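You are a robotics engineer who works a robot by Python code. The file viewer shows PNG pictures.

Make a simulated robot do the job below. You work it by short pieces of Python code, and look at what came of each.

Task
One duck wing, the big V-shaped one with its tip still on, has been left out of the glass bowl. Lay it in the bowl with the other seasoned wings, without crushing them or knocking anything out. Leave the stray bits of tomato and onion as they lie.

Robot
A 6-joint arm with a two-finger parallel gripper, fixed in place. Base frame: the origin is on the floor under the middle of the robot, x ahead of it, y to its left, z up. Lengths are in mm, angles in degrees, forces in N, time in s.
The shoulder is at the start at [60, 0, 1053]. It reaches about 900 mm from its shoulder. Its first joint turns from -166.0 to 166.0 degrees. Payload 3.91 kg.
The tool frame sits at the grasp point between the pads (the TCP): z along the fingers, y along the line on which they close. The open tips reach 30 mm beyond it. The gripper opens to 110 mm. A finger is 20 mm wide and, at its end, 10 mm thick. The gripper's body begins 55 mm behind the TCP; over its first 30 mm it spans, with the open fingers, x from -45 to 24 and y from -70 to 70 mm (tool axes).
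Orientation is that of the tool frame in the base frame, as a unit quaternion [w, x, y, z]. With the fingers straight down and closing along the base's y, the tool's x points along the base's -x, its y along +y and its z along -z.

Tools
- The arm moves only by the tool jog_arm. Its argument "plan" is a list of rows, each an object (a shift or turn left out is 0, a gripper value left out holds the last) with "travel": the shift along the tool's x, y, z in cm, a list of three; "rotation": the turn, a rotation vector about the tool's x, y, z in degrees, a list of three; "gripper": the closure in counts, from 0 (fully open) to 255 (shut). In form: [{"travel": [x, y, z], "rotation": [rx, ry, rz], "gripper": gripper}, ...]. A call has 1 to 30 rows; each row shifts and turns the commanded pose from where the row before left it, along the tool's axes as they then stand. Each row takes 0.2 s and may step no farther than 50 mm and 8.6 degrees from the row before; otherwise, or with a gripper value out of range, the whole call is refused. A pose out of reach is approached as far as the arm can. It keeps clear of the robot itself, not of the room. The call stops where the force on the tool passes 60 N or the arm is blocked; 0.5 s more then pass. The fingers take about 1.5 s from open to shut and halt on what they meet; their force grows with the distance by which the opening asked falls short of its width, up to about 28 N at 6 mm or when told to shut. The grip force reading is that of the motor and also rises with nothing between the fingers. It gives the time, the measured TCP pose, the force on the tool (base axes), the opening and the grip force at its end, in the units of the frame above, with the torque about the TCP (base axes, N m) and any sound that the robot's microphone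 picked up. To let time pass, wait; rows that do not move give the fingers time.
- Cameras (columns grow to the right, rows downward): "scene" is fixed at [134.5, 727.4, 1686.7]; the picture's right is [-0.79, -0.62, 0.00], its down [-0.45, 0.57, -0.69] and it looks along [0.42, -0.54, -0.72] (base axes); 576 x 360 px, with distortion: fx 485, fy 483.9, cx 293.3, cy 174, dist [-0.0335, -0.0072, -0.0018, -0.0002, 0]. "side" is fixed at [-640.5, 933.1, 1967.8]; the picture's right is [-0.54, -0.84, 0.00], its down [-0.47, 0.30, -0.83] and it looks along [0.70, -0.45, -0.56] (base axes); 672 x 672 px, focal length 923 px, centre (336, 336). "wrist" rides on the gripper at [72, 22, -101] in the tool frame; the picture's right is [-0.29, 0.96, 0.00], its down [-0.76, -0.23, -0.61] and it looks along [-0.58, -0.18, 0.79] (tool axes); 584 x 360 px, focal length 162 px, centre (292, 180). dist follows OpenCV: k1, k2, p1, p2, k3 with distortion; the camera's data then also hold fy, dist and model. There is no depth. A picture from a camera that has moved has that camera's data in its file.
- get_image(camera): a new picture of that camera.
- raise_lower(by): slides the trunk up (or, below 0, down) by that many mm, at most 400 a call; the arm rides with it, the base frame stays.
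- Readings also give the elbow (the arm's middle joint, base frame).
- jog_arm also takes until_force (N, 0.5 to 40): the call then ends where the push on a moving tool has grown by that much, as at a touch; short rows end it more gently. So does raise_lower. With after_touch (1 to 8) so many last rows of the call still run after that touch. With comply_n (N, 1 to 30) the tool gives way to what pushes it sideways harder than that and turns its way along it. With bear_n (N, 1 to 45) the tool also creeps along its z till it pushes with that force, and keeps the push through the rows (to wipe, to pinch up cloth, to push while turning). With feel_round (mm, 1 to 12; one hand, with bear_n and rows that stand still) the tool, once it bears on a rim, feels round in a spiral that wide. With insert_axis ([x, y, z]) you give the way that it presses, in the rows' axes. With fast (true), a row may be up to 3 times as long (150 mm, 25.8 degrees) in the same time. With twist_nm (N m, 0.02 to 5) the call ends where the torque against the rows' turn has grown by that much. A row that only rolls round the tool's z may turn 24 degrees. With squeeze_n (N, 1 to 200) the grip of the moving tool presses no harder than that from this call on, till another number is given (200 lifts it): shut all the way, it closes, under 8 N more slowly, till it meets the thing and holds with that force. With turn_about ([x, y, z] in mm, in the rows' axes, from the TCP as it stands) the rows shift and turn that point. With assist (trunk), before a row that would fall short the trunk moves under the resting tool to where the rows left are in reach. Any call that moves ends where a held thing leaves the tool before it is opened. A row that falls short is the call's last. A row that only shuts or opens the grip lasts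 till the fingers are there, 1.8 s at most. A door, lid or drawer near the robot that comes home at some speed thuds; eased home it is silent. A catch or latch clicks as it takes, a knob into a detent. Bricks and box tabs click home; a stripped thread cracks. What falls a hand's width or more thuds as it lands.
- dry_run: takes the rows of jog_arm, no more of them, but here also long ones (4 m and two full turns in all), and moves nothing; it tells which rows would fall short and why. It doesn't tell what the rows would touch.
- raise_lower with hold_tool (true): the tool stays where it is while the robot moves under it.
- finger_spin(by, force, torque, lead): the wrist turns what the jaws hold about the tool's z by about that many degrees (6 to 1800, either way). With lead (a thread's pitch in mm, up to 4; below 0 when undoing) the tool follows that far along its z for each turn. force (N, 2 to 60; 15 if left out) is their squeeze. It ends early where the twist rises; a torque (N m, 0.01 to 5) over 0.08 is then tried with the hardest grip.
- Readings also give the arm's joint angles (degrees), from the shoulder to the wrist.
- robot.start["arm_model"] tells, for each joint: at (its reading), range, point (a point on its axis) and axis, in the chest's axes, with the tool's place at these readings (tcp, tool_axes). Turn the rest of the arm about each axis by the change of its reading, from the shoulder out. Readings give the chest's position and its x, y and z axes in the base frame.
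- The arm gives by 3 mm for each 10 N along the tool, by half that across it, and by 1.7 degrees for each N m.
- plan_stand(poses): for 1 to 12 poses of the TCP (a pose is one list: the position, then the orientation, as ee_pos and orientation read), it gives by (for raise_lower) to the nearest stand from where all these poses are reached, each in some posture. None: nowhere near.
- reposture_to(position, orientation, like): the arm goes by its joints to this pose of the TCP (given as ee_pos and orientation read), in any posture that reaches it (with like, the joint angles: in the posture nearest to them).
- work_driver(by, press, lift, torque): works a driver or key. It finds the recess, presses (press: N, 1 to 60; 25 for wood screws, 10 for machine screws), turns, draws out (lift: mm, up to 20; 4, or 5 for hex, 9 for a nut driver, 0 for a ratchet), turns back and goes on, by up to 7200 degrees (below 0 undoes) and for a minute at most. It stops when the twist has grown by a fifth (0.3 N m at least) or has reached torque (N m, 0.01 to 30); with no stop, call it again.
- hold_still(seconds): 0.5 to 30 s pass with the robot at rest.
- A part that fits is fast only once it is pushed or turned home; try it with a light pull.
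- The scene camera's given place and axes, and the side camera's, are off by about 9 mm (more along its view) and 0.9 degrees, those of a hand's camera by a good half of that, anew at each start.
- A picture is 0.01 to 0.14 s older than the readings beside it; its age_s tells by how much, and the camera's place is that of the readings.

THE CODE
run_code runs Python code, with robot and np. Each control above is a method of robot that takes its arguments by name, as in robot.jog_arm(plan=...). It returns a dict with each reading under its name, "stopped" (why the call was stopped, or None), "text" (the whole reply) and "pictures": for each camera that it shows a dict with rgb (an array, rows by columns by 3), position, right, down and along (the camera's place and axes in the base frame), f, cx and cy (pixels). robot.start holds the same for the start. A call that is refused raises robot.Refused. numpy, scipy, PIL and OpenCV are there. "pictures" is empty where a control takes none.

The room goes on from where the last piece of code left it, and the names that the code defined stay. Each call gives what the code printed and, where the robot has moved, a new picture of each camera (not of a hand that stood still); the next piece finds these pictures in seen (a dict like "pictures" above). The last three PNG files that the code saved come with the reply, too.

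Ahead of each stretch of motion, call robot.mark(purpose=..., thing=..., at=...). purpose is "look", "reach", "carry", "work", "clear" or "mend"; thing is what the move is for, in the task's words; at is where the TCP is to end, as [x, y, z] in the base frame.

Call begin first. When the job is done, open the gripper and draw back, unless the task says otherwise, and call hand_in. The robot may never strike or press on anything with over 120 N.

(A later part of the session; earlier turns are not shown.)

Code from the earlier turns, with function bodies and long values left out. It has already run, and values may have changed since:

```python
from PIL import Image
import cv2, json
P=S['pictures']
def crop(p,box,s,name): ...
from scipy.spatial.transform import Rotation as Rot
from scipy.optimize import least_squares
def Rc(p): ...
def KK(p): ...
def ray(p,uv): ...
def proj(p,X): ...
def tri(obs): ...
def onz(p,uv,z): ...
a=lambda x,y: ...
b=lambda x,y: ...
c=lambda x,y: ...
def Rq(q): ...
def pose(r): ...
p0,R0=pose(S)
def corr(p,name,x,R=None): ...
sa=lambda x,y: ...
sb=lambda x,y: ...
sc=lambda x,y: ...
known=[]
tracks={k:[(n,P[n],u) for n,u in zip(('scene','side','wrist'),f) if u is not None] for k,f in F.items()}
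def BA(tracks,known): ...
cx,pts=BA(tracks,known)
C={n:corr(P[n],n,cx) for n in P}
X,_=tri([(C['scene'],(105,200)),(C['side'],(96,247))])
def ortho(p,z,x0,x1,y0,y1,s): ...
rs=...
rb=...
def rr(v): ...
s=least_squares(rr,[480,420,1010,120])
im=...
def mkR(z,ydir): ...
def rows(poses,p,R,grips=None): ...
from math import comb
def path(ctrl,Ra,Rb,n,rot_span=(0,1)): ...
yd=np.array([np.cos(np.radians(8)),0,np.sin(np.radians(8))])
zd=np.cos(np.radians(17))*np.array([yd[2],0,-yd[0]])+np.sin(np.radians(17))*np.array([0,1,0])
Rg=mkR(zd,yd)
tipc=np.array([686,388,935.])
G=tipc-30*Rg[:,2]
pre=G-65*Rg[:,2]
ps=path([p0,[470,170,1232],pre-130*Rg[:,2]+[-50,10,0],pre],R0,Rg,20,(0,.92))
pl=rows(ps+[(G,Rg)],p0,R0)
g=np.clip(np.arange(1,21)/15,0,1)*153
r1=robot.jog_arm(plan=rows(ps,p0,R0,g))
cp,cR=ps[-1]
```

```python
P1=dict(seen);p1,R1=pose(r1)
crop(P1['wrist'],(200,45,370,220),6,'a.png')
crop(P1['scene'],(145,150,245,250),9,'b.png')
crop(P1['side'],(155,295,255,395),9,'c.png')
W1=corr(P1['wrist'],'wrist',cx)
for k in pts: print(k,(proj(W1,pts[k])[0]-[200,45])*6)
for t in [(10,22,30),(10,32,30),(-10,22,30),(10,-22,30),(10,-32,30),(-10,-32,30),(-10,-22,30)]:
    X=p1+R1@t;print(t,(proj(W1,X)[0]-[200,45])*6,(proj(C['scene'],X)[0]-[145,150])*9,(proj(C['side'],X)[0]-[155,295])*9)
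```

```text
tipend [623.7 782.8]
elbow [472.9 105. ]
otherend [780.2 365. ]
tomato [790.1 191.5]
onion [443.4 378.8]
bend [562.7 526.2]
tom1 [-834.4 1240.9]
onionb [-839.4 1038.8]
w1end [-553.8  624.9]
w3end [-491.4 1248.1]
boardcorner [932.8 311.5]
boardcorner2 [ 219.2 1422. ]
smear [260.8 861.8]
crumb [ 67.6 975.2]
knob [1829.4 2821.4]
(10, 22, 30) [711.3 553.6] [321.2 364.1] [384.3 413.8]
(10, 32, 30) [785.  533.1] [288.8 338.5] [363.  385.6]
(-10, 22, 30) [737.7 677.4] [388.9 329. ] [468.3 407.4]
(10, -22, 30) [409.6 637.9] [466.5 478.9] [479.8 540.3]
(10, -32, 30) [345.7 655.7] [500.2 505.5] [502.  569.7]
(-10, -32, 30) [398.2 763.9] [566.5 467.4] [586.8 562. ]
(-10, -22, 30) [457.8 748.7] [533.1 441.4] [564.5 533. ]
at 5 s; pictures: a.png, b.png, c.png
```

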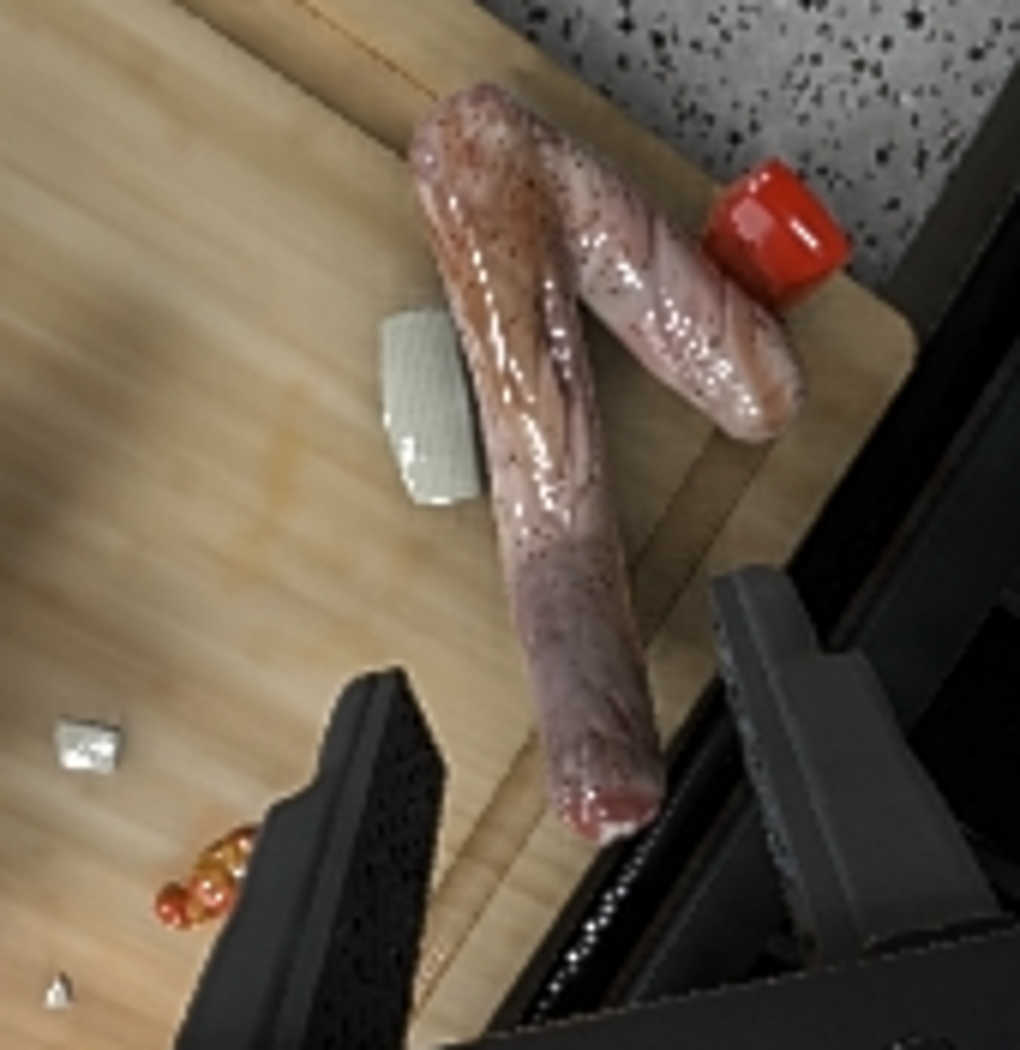

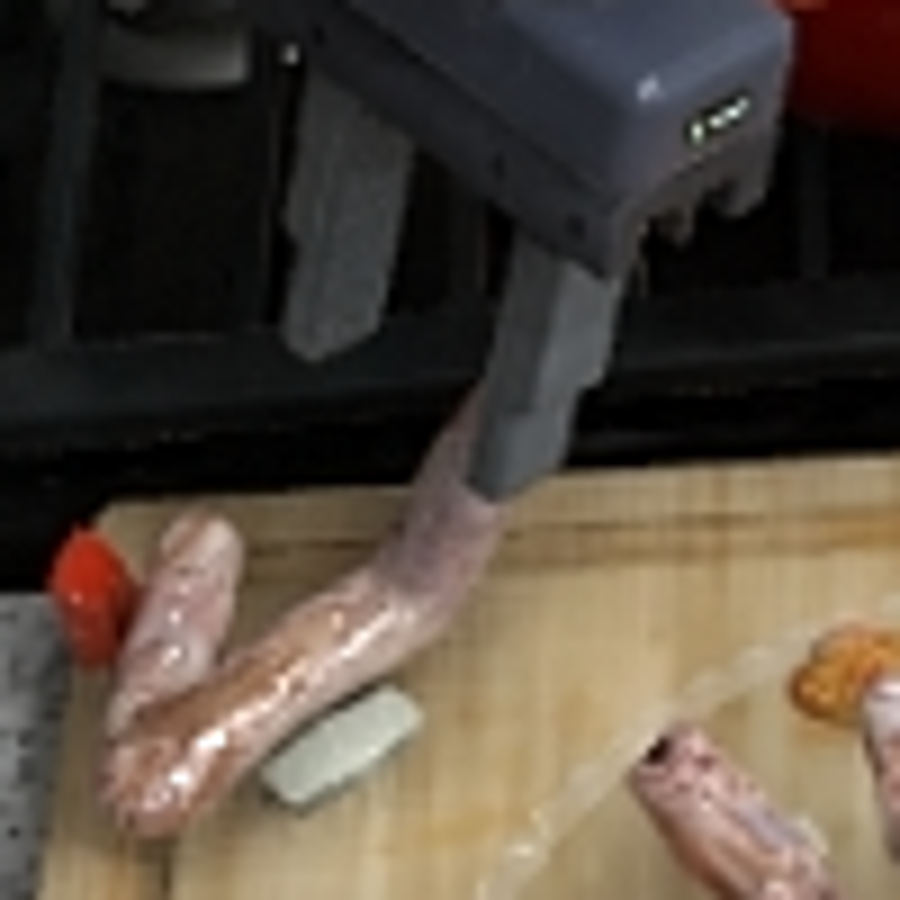

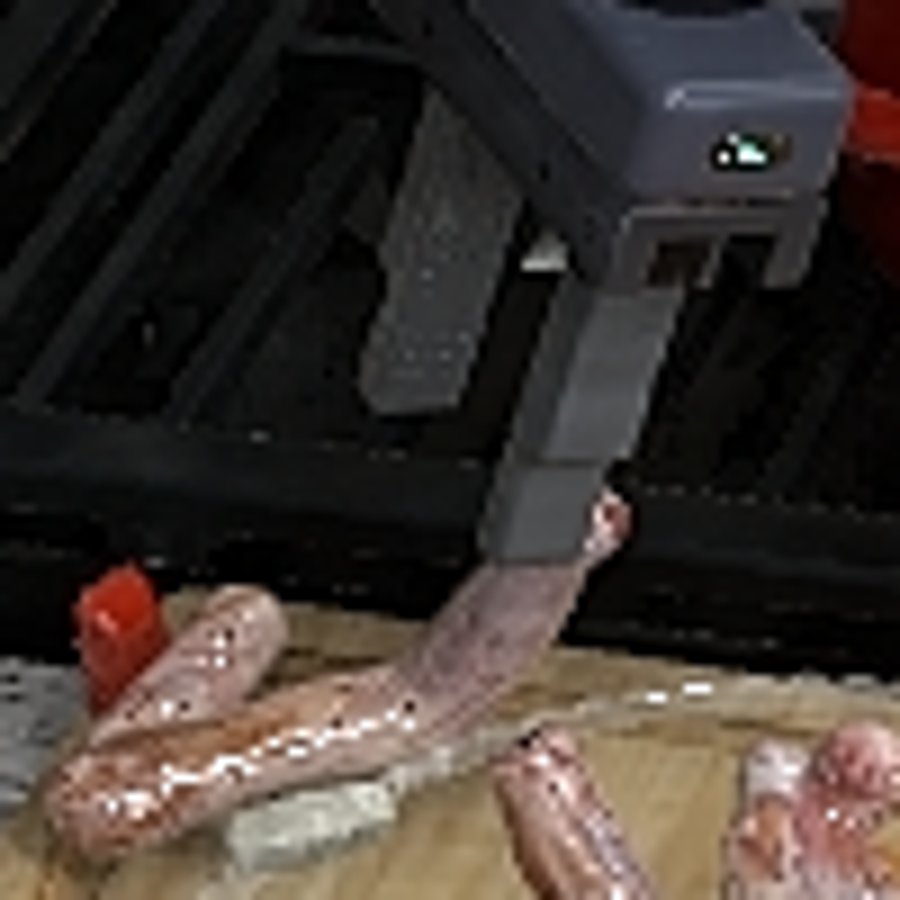

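```python
w=lambda x,y:(200+x/6,45+y/6); s1=lambda x,y:(145+x/9,150+y/9); s2=lambda x,y:(155+x/9,295+y/9)
kn=list(known)
for n,f,l in [('wrist',w,[((10,22,30),(709,579)),((10,32,30),(780,562)),((10,-22,30),(402,665)),((-10,-22,30),(449,772)),((10,-32,30),(343,680))]),
 ('scene',s1,[((10,22,30),(312,365)),((10,32,30),(281,338)),((-10,22,30),(380,330)),((10,-32,30),(494,504)),((-10,-32,30),(560,466))]),
 ('side',s2,[((10,22,30),(377,416)),((-10,22,30),(461,407)),((10,-32,30),(496,565)),((-10,-32,30),(580,560))])]:
    for t,uv in l: kn.append((n,P1[n],p1+R1@np.array(t),f(*uv)))
tr={k:list(v) for k,v in tracks.items()}
for k,u in {'tipend':(610,800),'elbow':(475,125),'otherend':(755,390),'tomato':(778,228),'onion':(428,408),'bend':(568,550),'crumb':(58,993),'smear':(225,878)}.items(): tr[k].append(('wrist',P1['wrist'],w(*u)))
tr['crumb2']=[('wrist',P['wrist'],c(349,714)),('wrist',P1['wrist'],w(88,746))]
tr['onc1']=[('scene',P1['scene'],s1(422,714)),('side',P1['side'],s2(396,815)),('wrist',P1['wrist'],w(414,503))]
tr['onc2']=[('scene',P1['scene'],s1(392,684)),('side',P1['side'],s2(385,780)),('wrist',P1['wrist'],w(480,496))]
tr['onc3']=[('scene',P1['scene'],s1(292,806)),('side',P1['side'],s2(240,862)),('wrist',P1['wrist'],w(381,320))]
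cx,pts=BA(tr,kn)
C={n:corr(P[n],n,cx) for n in P};W1=corr(P1['wrist'],'wrist',cx)
im=ortho(W1,939,630,780,330,480,6)
def foot(im,G,R,wd,col,x1=780,y1=480,s=6):
    for sg in(1,-1):
        q=np.array([G+R@[x,sg*y,30] for x,y in[(10,wd/2),(10,wd/2+10),(-10,wd/2+10),(-10,wd/2)]])
        print(q[:,2])
        cv2.polylines(im,[np.int32(np.c_[(y1-q[:,1])*s,(x1-q[:,0])*s])],True,col,1)
foot(im,G,Rg,44,(0,255,0));foot(im,G,Rg,22,(255,255,0))
Image.fromarray(im).save('a.png')
crop(P1['wrist'],(0,20,180,310),4,'b.png')
```

```text
[[-1.09, -4.59, -3.51, -0.34, 0.64, 0.25], [-2.1, -0.03, 7.49, -0.49, -0.08, 0.29], [-1.73, -0.75, 8.26, -0.2, 0.16, -0.19]] 49.05007392473105
tipend [676.8 341.4 975.3] [0.5 0.1 0.3 0.3]
elbow [686.2 455.1 939.6] [1.6 0.6 0.7 0.5]
otherend [725.1 400.2 941.4] [0.6 1.2 0.8 0.6]
tomato [733.4 425.6 944. ] [0.3 0.7 1.2 0.8]
onion [664.6 415.3 933.2] [0.6 0.2 0.6 0.6]
bend [681.8 382.8 940.5] [0.9 0.6 1.  1. ]
tom1 [ 437.3  345.3 1006.1] [0.7 0.3 0.9]
onionb [ 461.1  375.6 1005.7] [0.1 0.2 0.1]
w1end [ 551.6  413.5 1020.7] [0.7 0.2 0.5]
w3end [ 492.8  330.9 1011.8] [1.  0.6 0.8]
boardcorner [761.4 401.5 928.9] [0.1 0.1]
boardcorner2 [517.6 172.1 926.8] [0.5 0.5 1.8]
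smear [590.9 333.1 931.2] [1.1 2.2 1.7]
crumb [540.4 318.  929.6] [0.2 0.2 0.1]
knob [ 744.8  105.7 1113.7] [0.1 0.1]
crumb2 [573.  371.3 931.3] [0. 0.]
onc1 [656.4 399.5 934.2] [0.4 0.6 0.6]
onc2 [669.1 396.9 933.3] [0.5 0.2 0.3]
onc3 [661.  432.6 932.1] [0.8 0.5 0.7]
[0.6 0.4 0.5 0.1 0.5 0.4 0.2 0.6 0.2 0.2 1.6 2.7 2.7 2.8 1.7 2.5 2.1 2.7
 2.5 2.1 1.8 0.3 0.3 0.3 0.5 0.4 0.5 0.2 0.5 0.2]
[941.  942.3 936.6 935.2]
[934.8 933.4 927.7 929. ]
[939.4 940.8 935.  933.6]
[936.4 935.  929.2 930.6]
at 5 s; pictures: a.png, b.png
```

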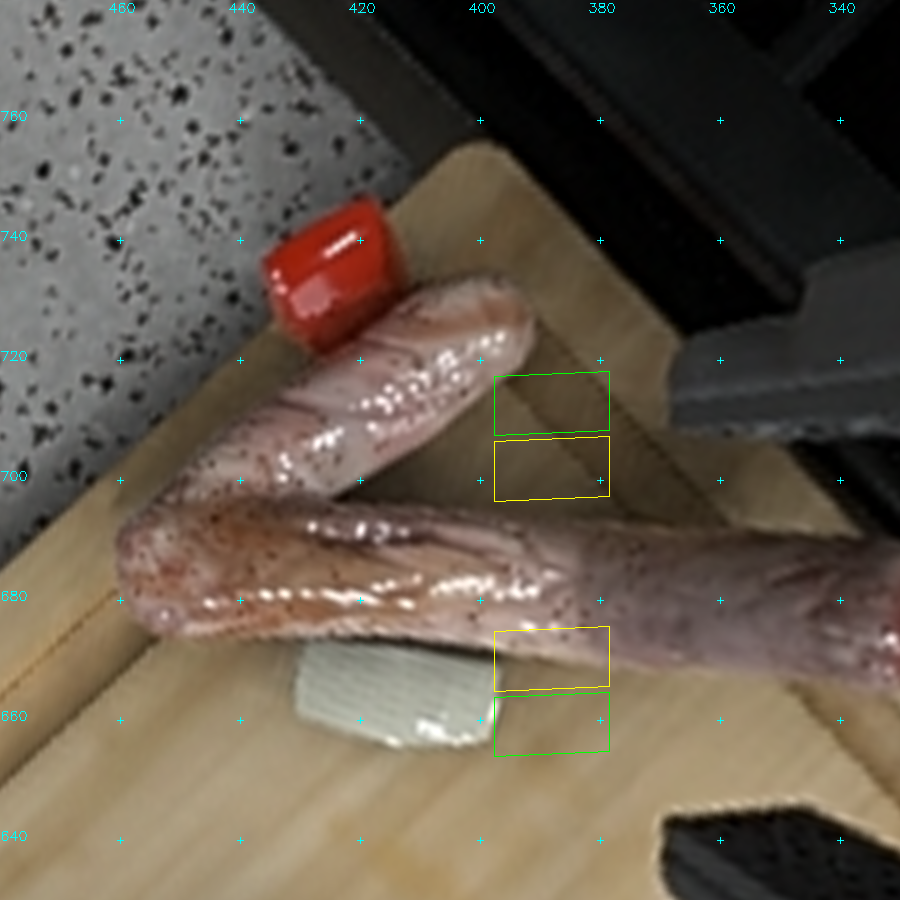

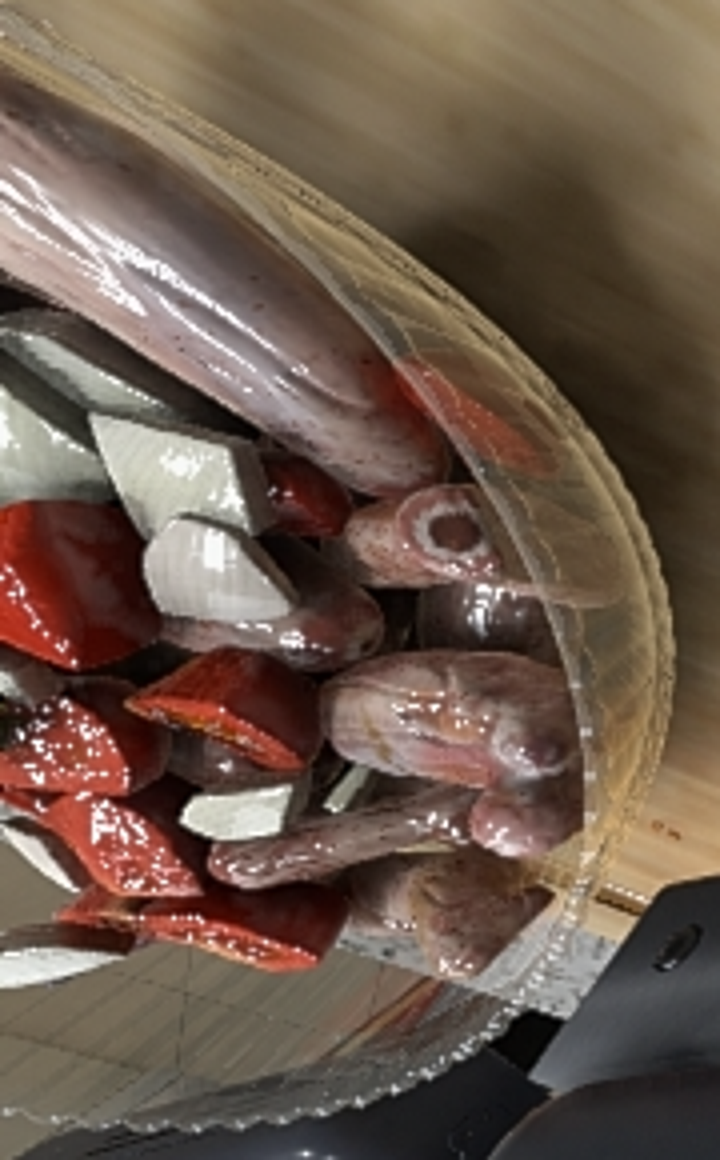

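```python
print('tcp from cam',P1['wrist']['position']-R1@[72,22,-101], p1, cp)
yd=np.array([0.995,-0.06,0.085]);yd/=np.linalg.norm(yd)
ax=np.array([0.06,0.995,0]);ax/=np.linalg.norm(ax)
dn=np.cross(ax,yd)
Rg=mkR(np.cos(np.radians(18))*dn+np.sin(np.radians(18))*ax,yd)
tipc=np.array([682.5,384,935.5]);G=tipc-30*Rg[:,2];print(G,np.round(Rg,3).tolist())
cp=(p1+P1['wrist']['position']-R1@[72,22,-101])/2
ps=path([cp,G],cR,Rg,6,(0,.7))
pl=rows(ps,cp,cR,[165]*6)
d=robot.dry_run(plan=pl)['text'];print(d)
if 'every row' in d:
    robot.mark(purpose="reach",thing="the V-shaped duck wing",at=G.tolist())
    r2=robot.jog_arm(plan=pl,until_force=4);print(r2['text']);cp,cR=ps[-1]
    P2={n:robot.get_image(camera=n)['pictures'][n] for n in P}
    crop(P2['wrist'],(220,60,400,230),6,'a.png')
    crop(P2['scene'],(145,160,245,260),9,'b.png')
    crop(P2['side'],(150,315,250,415),9,'c.png')
```

```text
tcp from cam [ 671.   359.8 1025.7] [ 672.3  361.2 1025.6] [ 673.4  360.2 1025. ]
[679.5 374.9 963.9] [[0.031, 0.995, 0.099], [0.951, -0.06, 0.304], [0.308, 0.085, -0.948]]
every row is in reach
time: 8.0
ee_pos: [678.1, 375.3, 961.2]
orientation: [-0.074, 0.714, 0.681, 0.144]
wrist_force: [-0.8, 0.2, -0.2]
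wrist_torque: [-0.02, 0.01, 0.01]
width: 39.3
grasp_force: 0.0
joint angles: [-27.6, 72.3, 0.0, 18.4, 13.2, 75.8, 118.6]
elbow: [359.6, 157.6, 1193.4]
joints allow a turn about the tool's z of: [50.0, -290.0]
trunk travel left (down, up): [-493.0, 97.0]
chest position: [1.6, 0.7, 1052.6]
chest axes: [[1.0, 0.0, -0.0013], [0.0, 1.0, -0.0013], [0.0013, 0.0013, 1.0]]
at 8 s; pictures: scene, wrist, side, a.png, b.png, c.png
```

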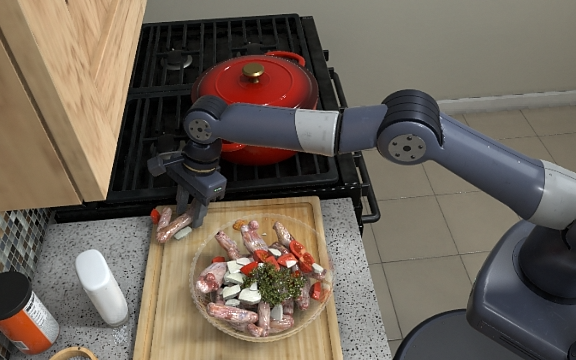

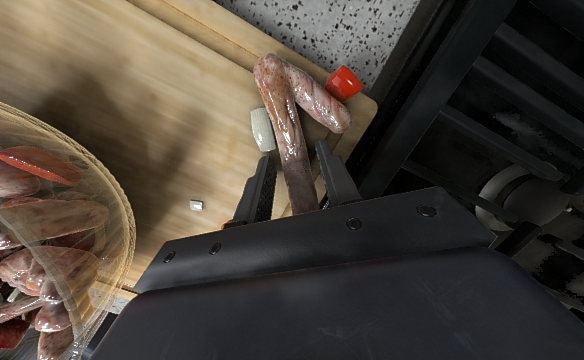

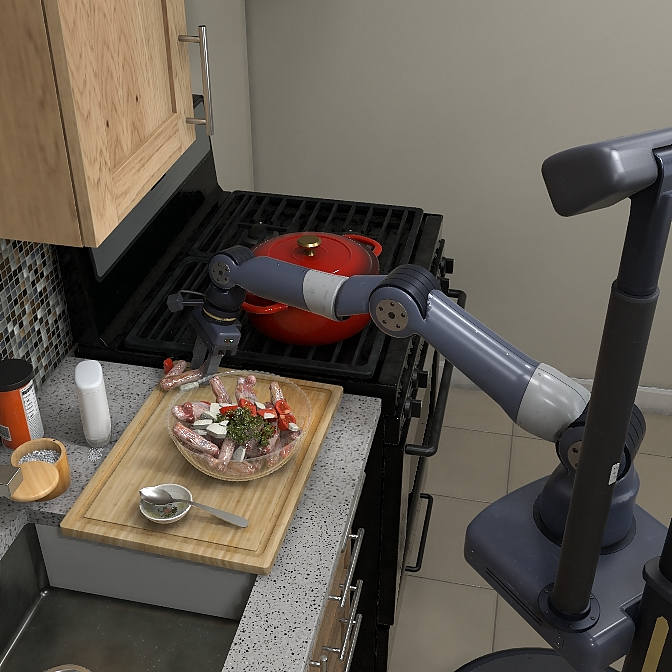

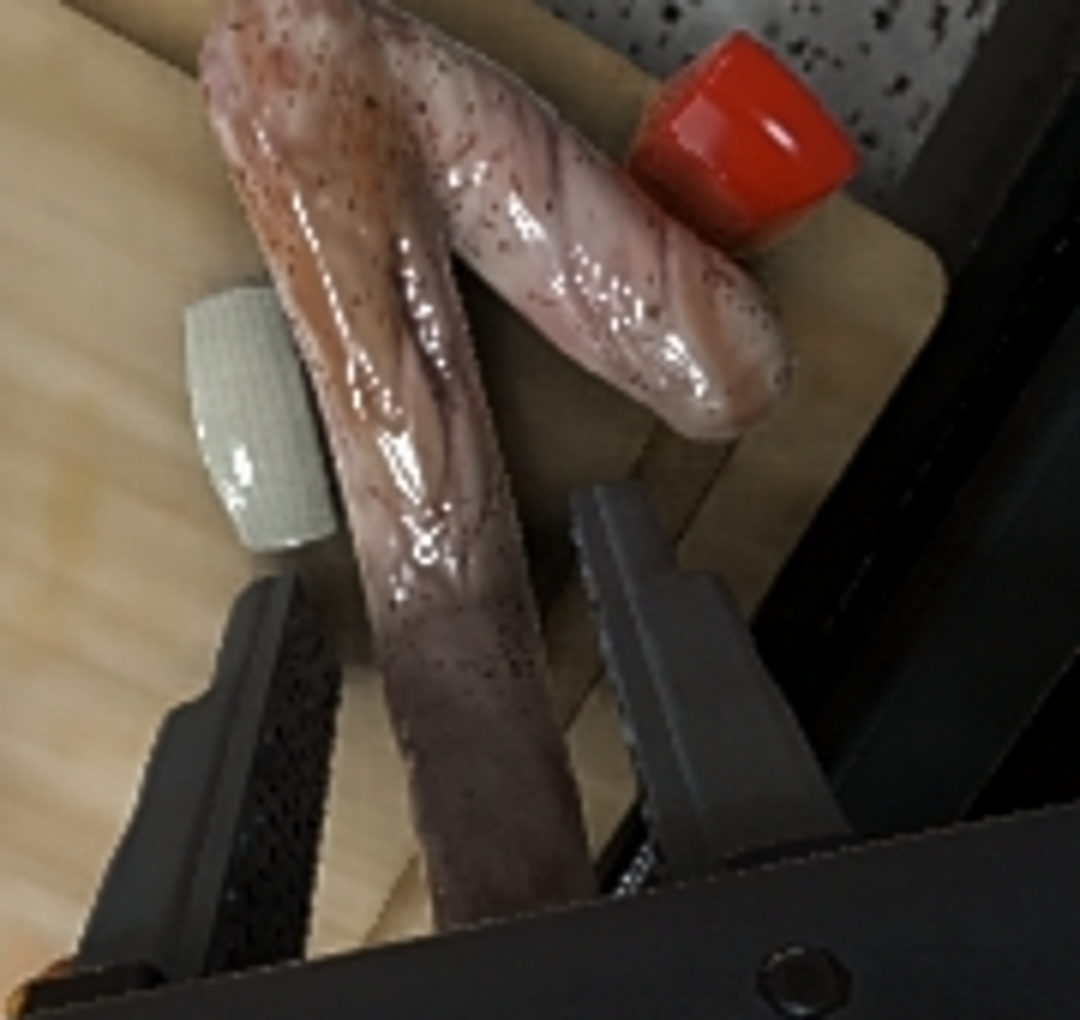

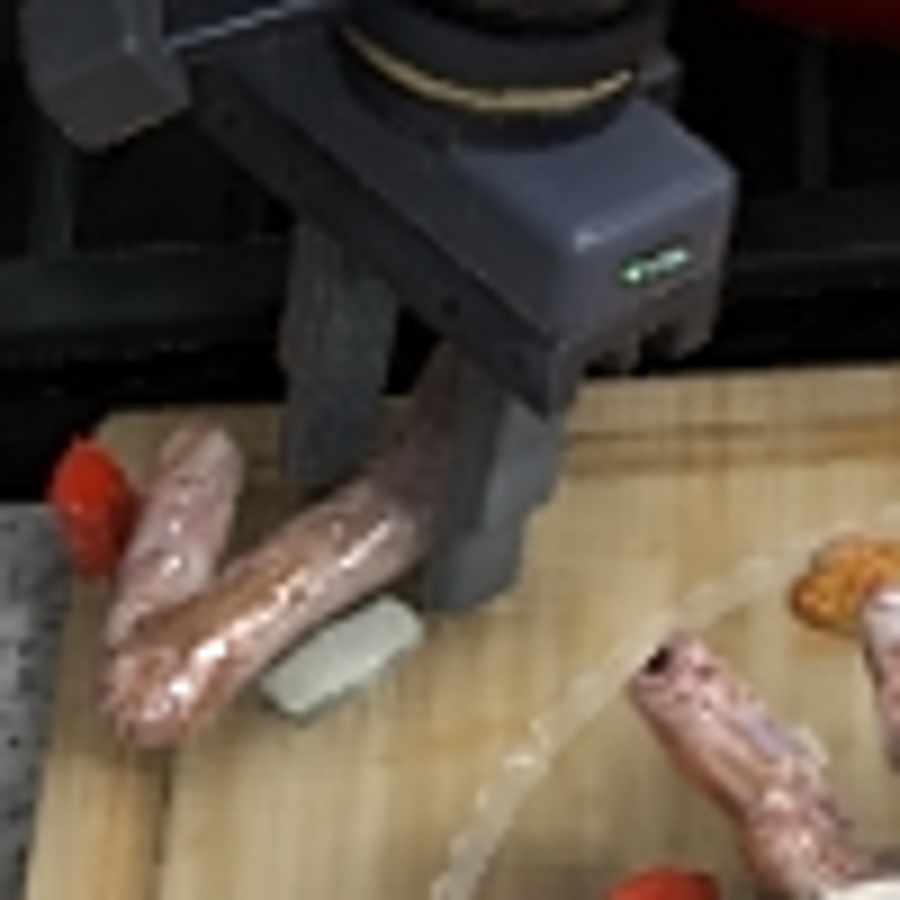

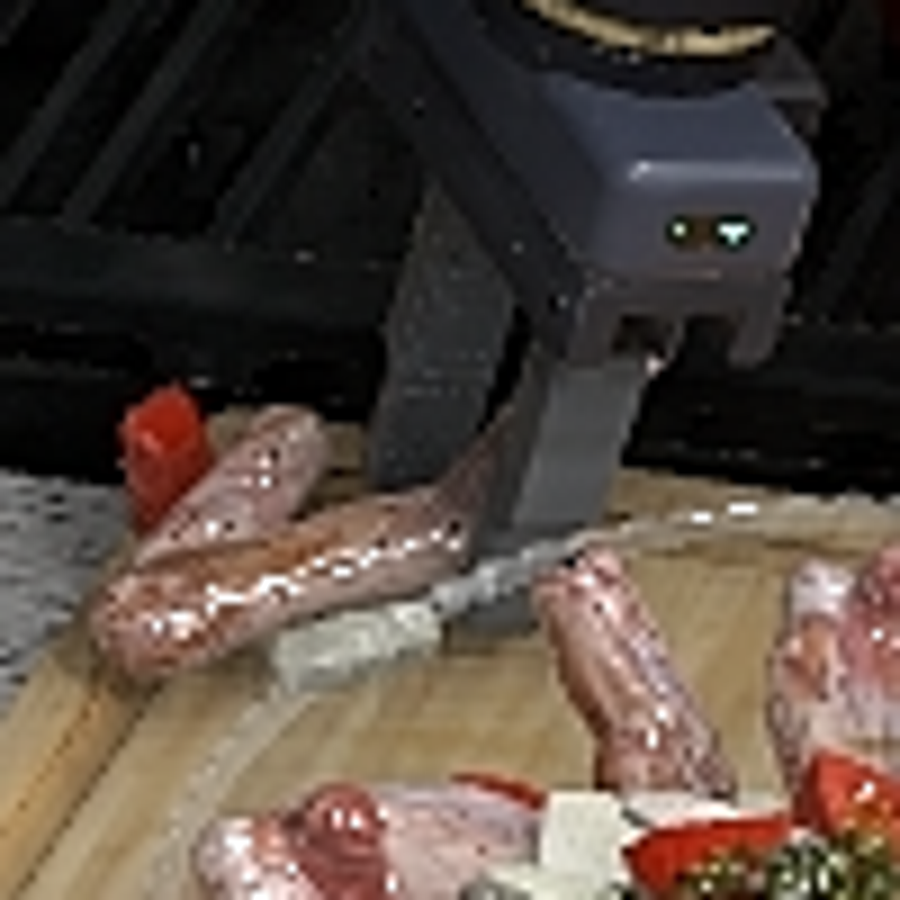

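```python
r3=robot.jog_arm(plan=[{'gripper':255}],squeeze_n=14);print(r3['text'])
P3={n:robot.get_image(camera=n)['pictures'][n] for n in P}
crop(P3['wrist'],(220,45,400,225),5,'a.png')
# heights of the heap
for k,(u,v) in {'onionbig':((575,630),(435,565)),'onionsm':((594,585),(476,528)),'onionL':((483,605),(347,530)),'tomL':((528,499),(447,450)),'tomLr':((612,460),(555,427)),'onionT':((780,467),(745,484)),'onionR':((913,490),(890,551)),'onionN':((712,712),(570,715)),'tomN':((905,603),(845,695)),'wingNend':((840,682),(720,697)),'knob':((378,535),(258,428)),'ball':((594,275),(635,270)),'wingL1':((380,685),(197,550)),'wingL2':((600,735),(428,700)),'tomsm':((808,520),(770,560)),'herb':((690,565),(590,545)),'onionq':((460,460),(390,408))}.items():
    X,e=tri([(C['scene'],a(*u)),(C['side'],b(*v))]);print(k,X,np.array(e))
```

```text
time: 9.3
ee_pos: [680.8, 376.2, 963.6]
orientation: [-0.08, 0.715, 0.68, 0.141]
wrist_force: [0.5, -0.6, 0.6]
mean force: [0.02, -0.1, 0.44]
wrist_torque: [0.01, -0.03, 0.02]
width: 22.3
grasp_force: 11.8
joint angles: [-27.5, 73.1, 0.0, 16.7, 13.6, 77.1, 118.8]
elbow: [358.2, 156.0, 1189.5]
joints allow a turn about the tool's z of: [50.0, -290.0]
trunk travel left (down, up): [-493.0, 97.0]
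chest position: [1.6, 0.6, 1052.6]
chest axes: [[1.0, 0.0, -0.0013], [0.0, 1.0, -0.0012], [0.0013, 0.0012, 1.0]]
onionbig [ 434.   468.1 1014.3] [0.4 0.4]
onionsm [ 438.8  453.3 1017.2] [0.6 0.6]
onionL [ 464.7  478.9 1010.3] [0.2 0.2]
tomL [ 479.7  441.2 1011.8] [0. 0.]
tomLr [ 464.9  415.4 1018.6] [0.3 0.3]
onionT [ 422.9  379.4 1011.5] [0.4 0.4]
onionR [ 386.1  355.  1003. ] [0.1 0.1]
onionN [393.7 450.6 982.9] [0.6 0.6]
tomN [372.6 376.9 972.3] [0.9 0.9]
wingNend [363.5 422.  997.3] [1.6 1.6]
knob [ 501.8  486.5 1024. ] [0.4 0.4]
ball [ 524.4  358.6 1012.8] [0.1 0.1]
wingL1 [ 464.1  522.6 1022.7] [0.2 0.2]
wingL2 [414.5 481.3 987.6] [0.1 0.1]
tomsm [410.  380.1 993.5] [1. 1.]
herb [ 421.9  427.3 1012.1] [0.1 0.1]
onionq [ 509.9  443.4 1007.9] [0.8 0.8]
at 9 s; pictures: scene, wrist, side, a.png
```

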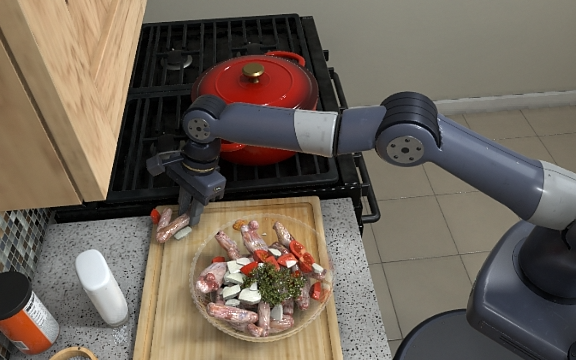

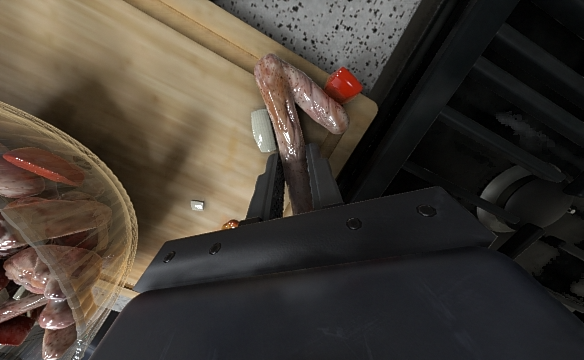

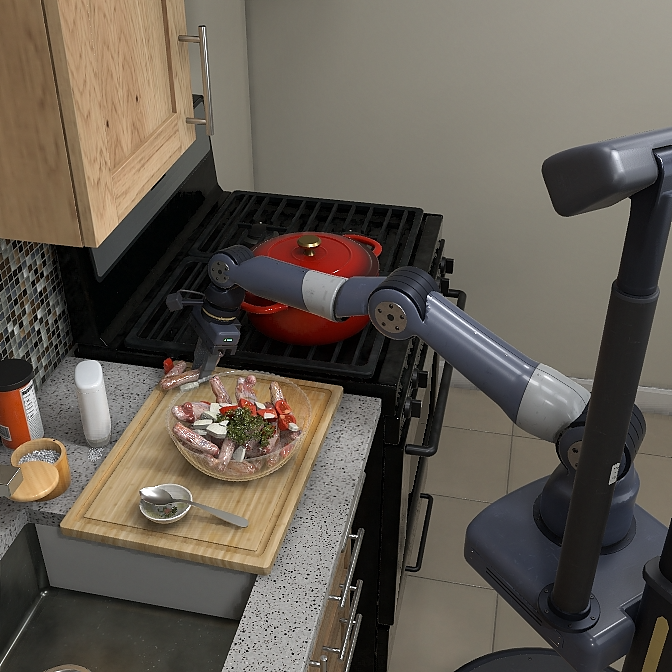

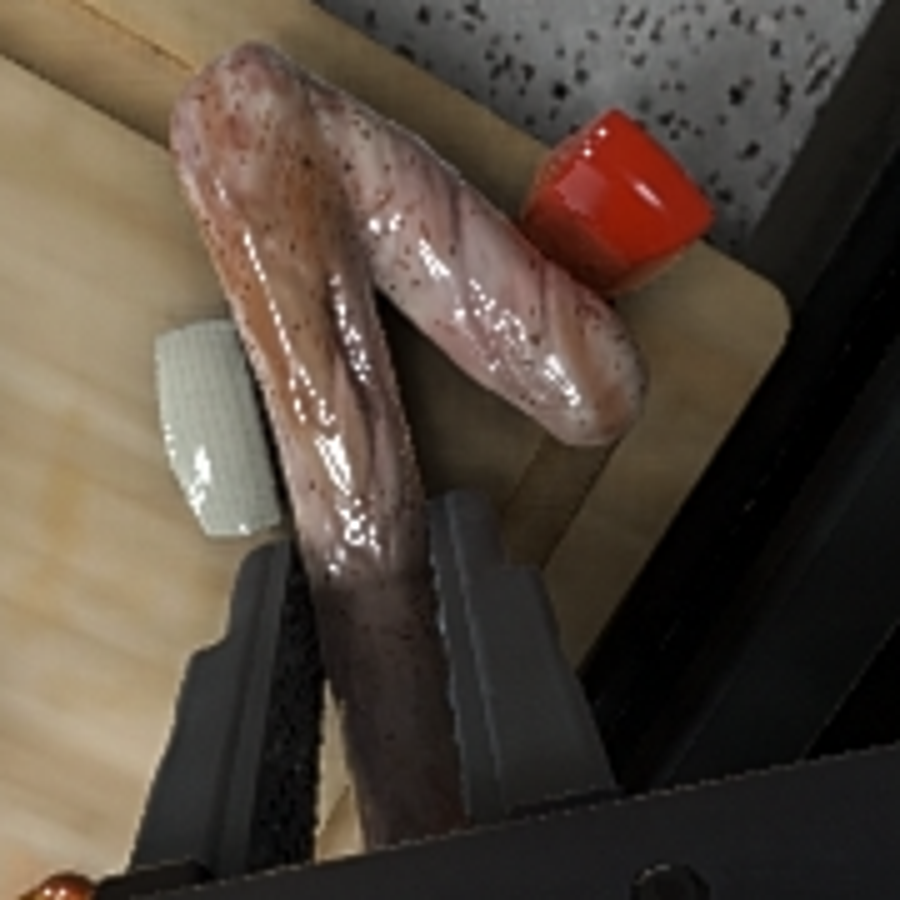

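```python
H=np.array([412,388,1098.])
ps=path([cp,cp+[-8,-30,110],[640,365,1135],[470,385,1135],H],cR,cR,18)
for q,Q in ps: print(q)
pl=rows(ps,cp,cR)
d=robot.dry_run(plan=pl)['text'];print(d)
if 'every row' in d:
    robot.mark(purpose="carry",thing="the V-shaped duck wing",at=[412,388,1042])
    r4=robot.jog_arm(plan=pl);print(r4['text']);cp,cR=ps[-1]
    P4={n:robot.get_image(camera=n)['pictures'][n] for n in P}
    crop(P4['wrist'],(130,0,470,240),4,'a.png')
    crop(P4['scene'],(135,170,345,350),5,'b.png')
    crop(P4['side'],(145,335,335,495),6,'c.png')
```

```text
[679.3 374.  967.1]
[678.5 371.7 976.1]
[676.9 368.5 990.3]
[ 673.7  365.  1008.8]
[ 667.8  362.1 1030.8]
[ 657.2  360.7 1054.4]
[ 640.3  361.3 1077. ]
[ 617.1  363.9 1095.3]
[ 589.8  367.6 1108.1]
[ 560.6  371.6 1115.9]
[ 531.3  375.6 1119.6]
[ 503.3  379.1 1120. ]
[ 477.6  382.1 1118. ]
[ 455.1  384.5 1114.1]
[ 436.7  386.2 1109.2]
[ 423.1  387.3 1103.9]
[ 414.8  387.8 1099.7]
[ 412.  388. 1098.]
every row is in reach
time: 13.9
ee_pos: [413.6, 388.8, 1098.7]
orientation: [-0.079, 0.714, 0.68, 0.145]
wrist_force: [0.3, -0.1, 0.0]
wrist_torque: [-0.03, 0.03, -0.01]
width: 21.6
grasp_force: 13.3
joint angles: [-44.2, 27.4, 0.0, 74.3, 10.0, 61.8, 133.6]
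elbow: [161.6, 99.9, 1387.2]
joints allow a turn about the tool's z of: [30.0, -300.0]
trunk travel left (down, up): [-493.0, 97.0]
chest position: [-0.6, 1.0, 1052.5]
chest axes: [[1.0, 0.0, -0.0005], [0.0, 1.0, -0.0012], [0.0005, 0.0012, 1.0]]
at 14 s; pictures: scene, wrist, side, a.png, b.png, c.png
```

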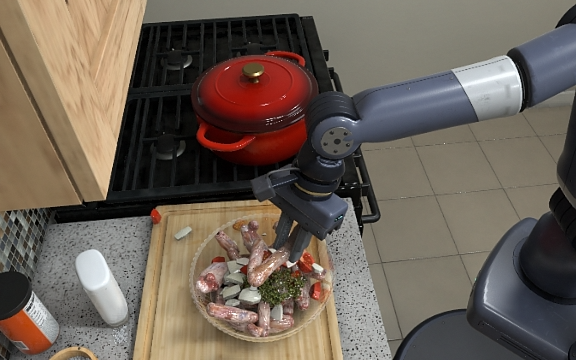

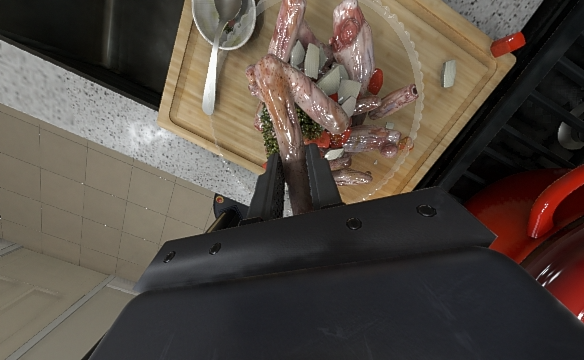

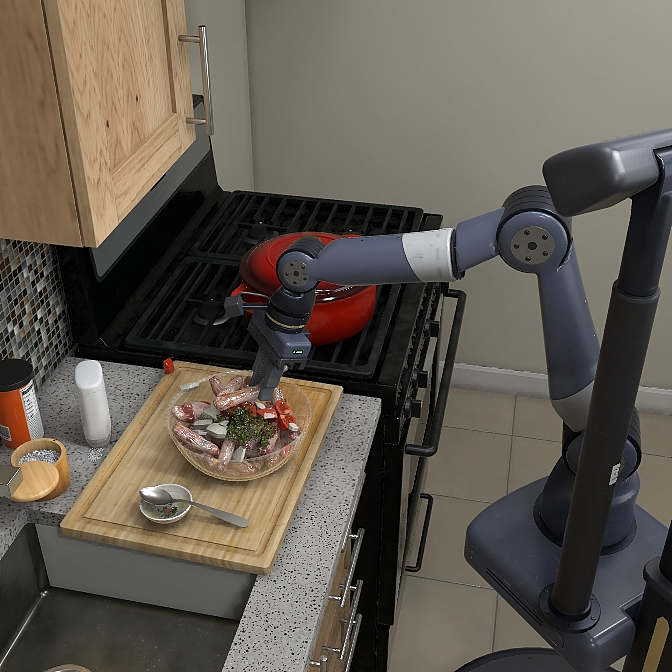

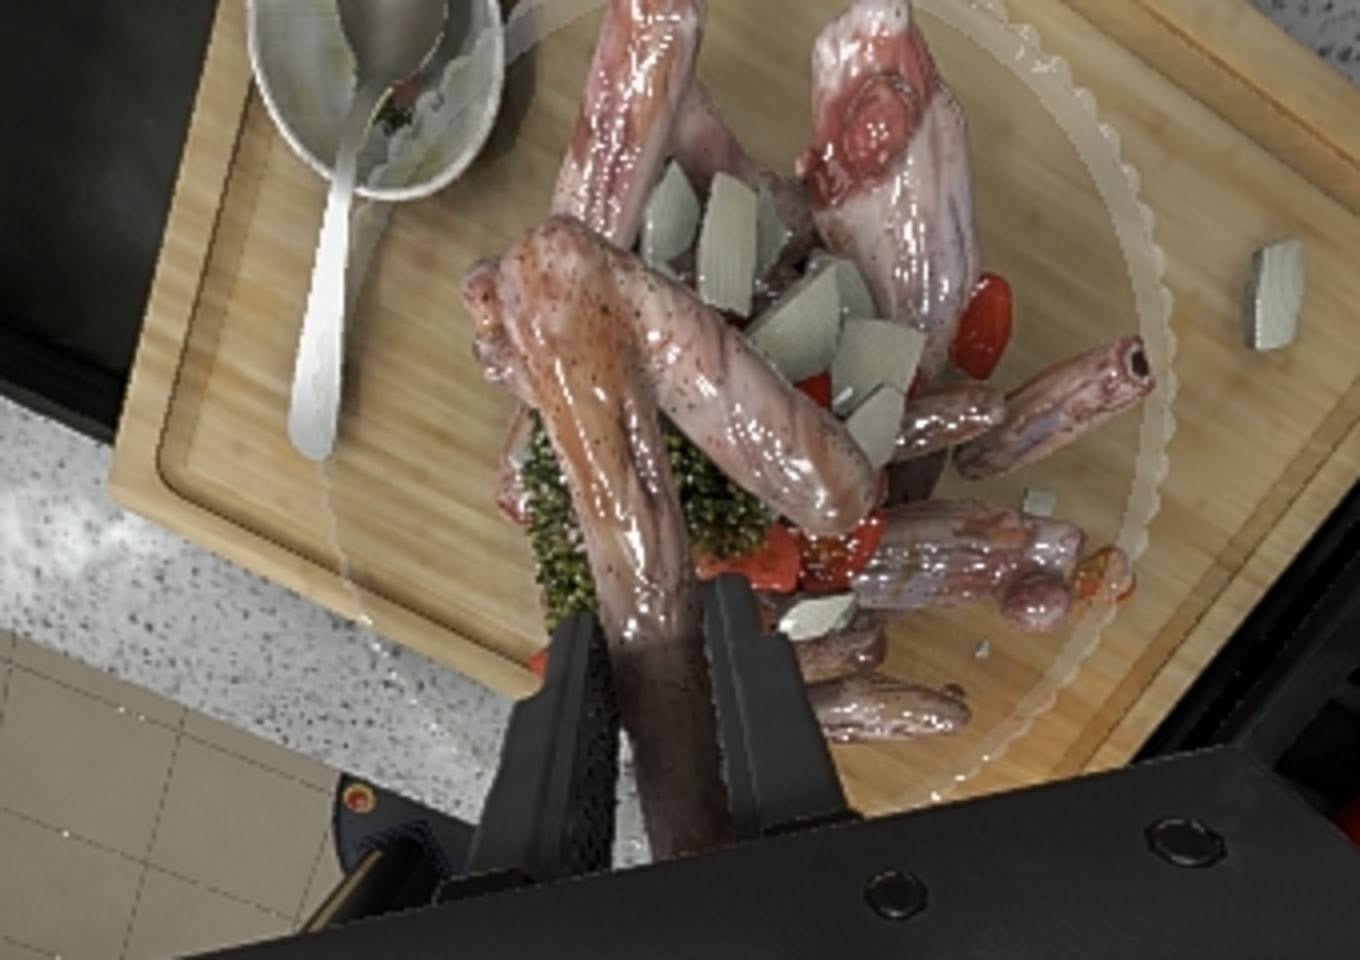

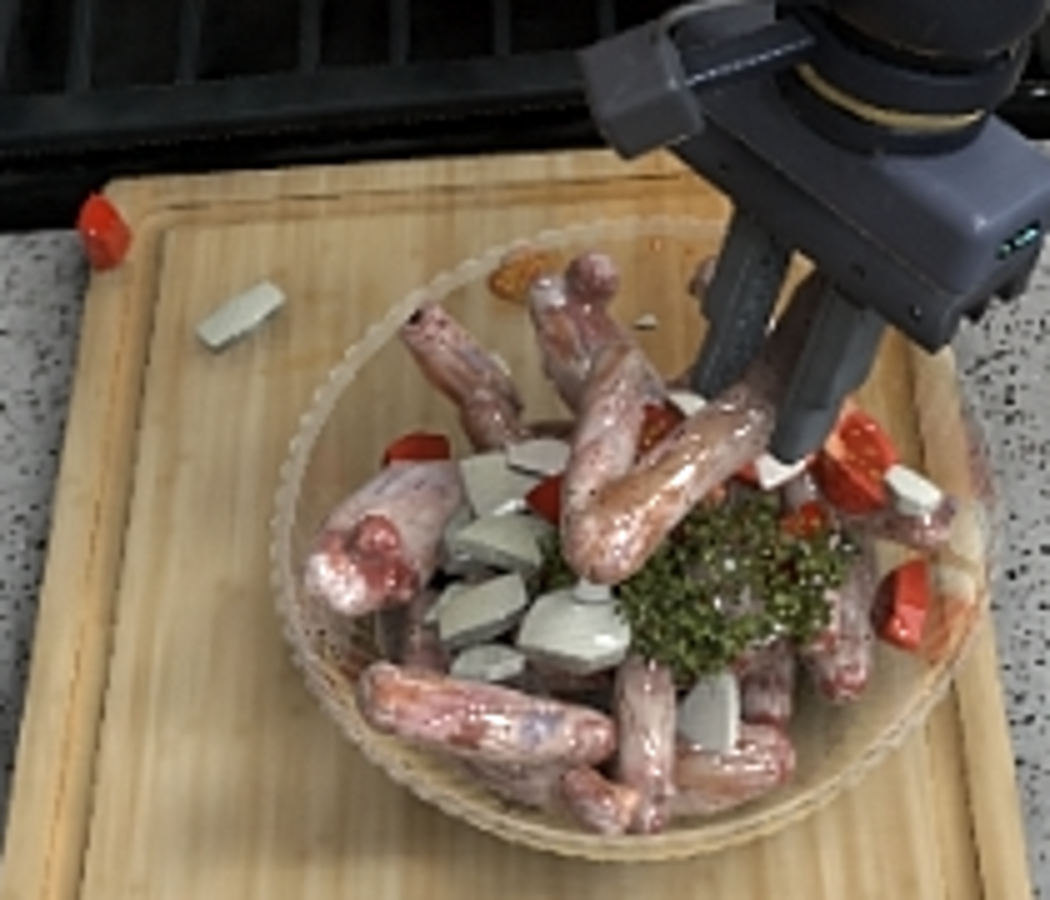

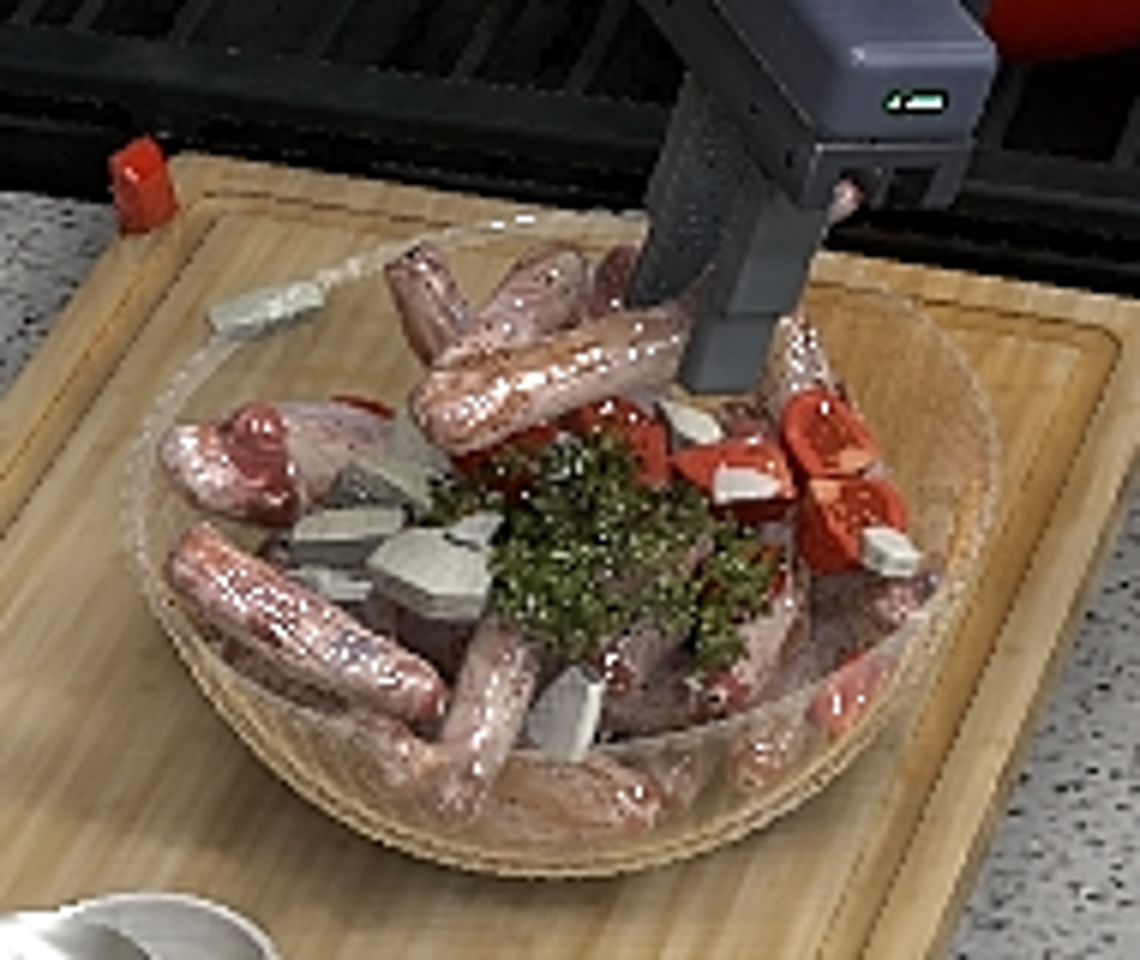

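```python
zs=[1093,1088,1083,1078,1073,1068,1064,1061,1058.5,1056.5,1055]+list(1055-np.arange(1,20)*1.0)
ps=[]
for z in zs:
    u=np.clip((1098-z)/36,0,1)
    ps.append((np.array([412+7*u,388-2*u,z]),cR))
robot.mark(purpose="carry",thing="the V-shaped duck wing",at=[419,386,1047])
r5=robot.jog_arm(plan=rows(ps,cp,cR),until_force=1.5);print(r5['text'])
P5={n:robot.get_image(camera=n)['pictures'][n] for n in P}
crop(P5['wrist'],(130,0,470,240),4,'a.png')
crop(P5['scene'],(135,170,345,350),5,'b.png')
crop(P5['side'],(145,335,335,495),6,'c.png')
```

```text
time: 18.3
ee_pos: [420.7, 385.4, 1049.8]
orientation: [-0.079, 0.714, 0.68, 0.145]
wrist_force: [0.0, 0.2, -0.5]
wrist_torque: [0.01, -0.02, 0.01]
width: 21.6
grasp_force: 13.2
joint angles: [-43.4, 30.6, 0.0, 78.5, 11.1, 54.6, 131.1]
elbow: [177.2, 109.2, 1381.8]
joints allow a turn about the tool's z of: [40.0, -300.0]
trunk travel left (down, up): [-493.0, 97.0]
chest position: [-0.6, 1.0, 1052.5]
chest axes: [[1.0, 0.0, -0.0005], [0.0, 1.0, -0.0012], [0.0005, 0.0012, 1.0]]
stopped in row 19: the force on the tool changed by as much as was asked; the commanded pose now lies on the row's line, as far along as the tool got
at 20 s; pictures: scene, wrist, side, a.png, b.png, c.png
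```

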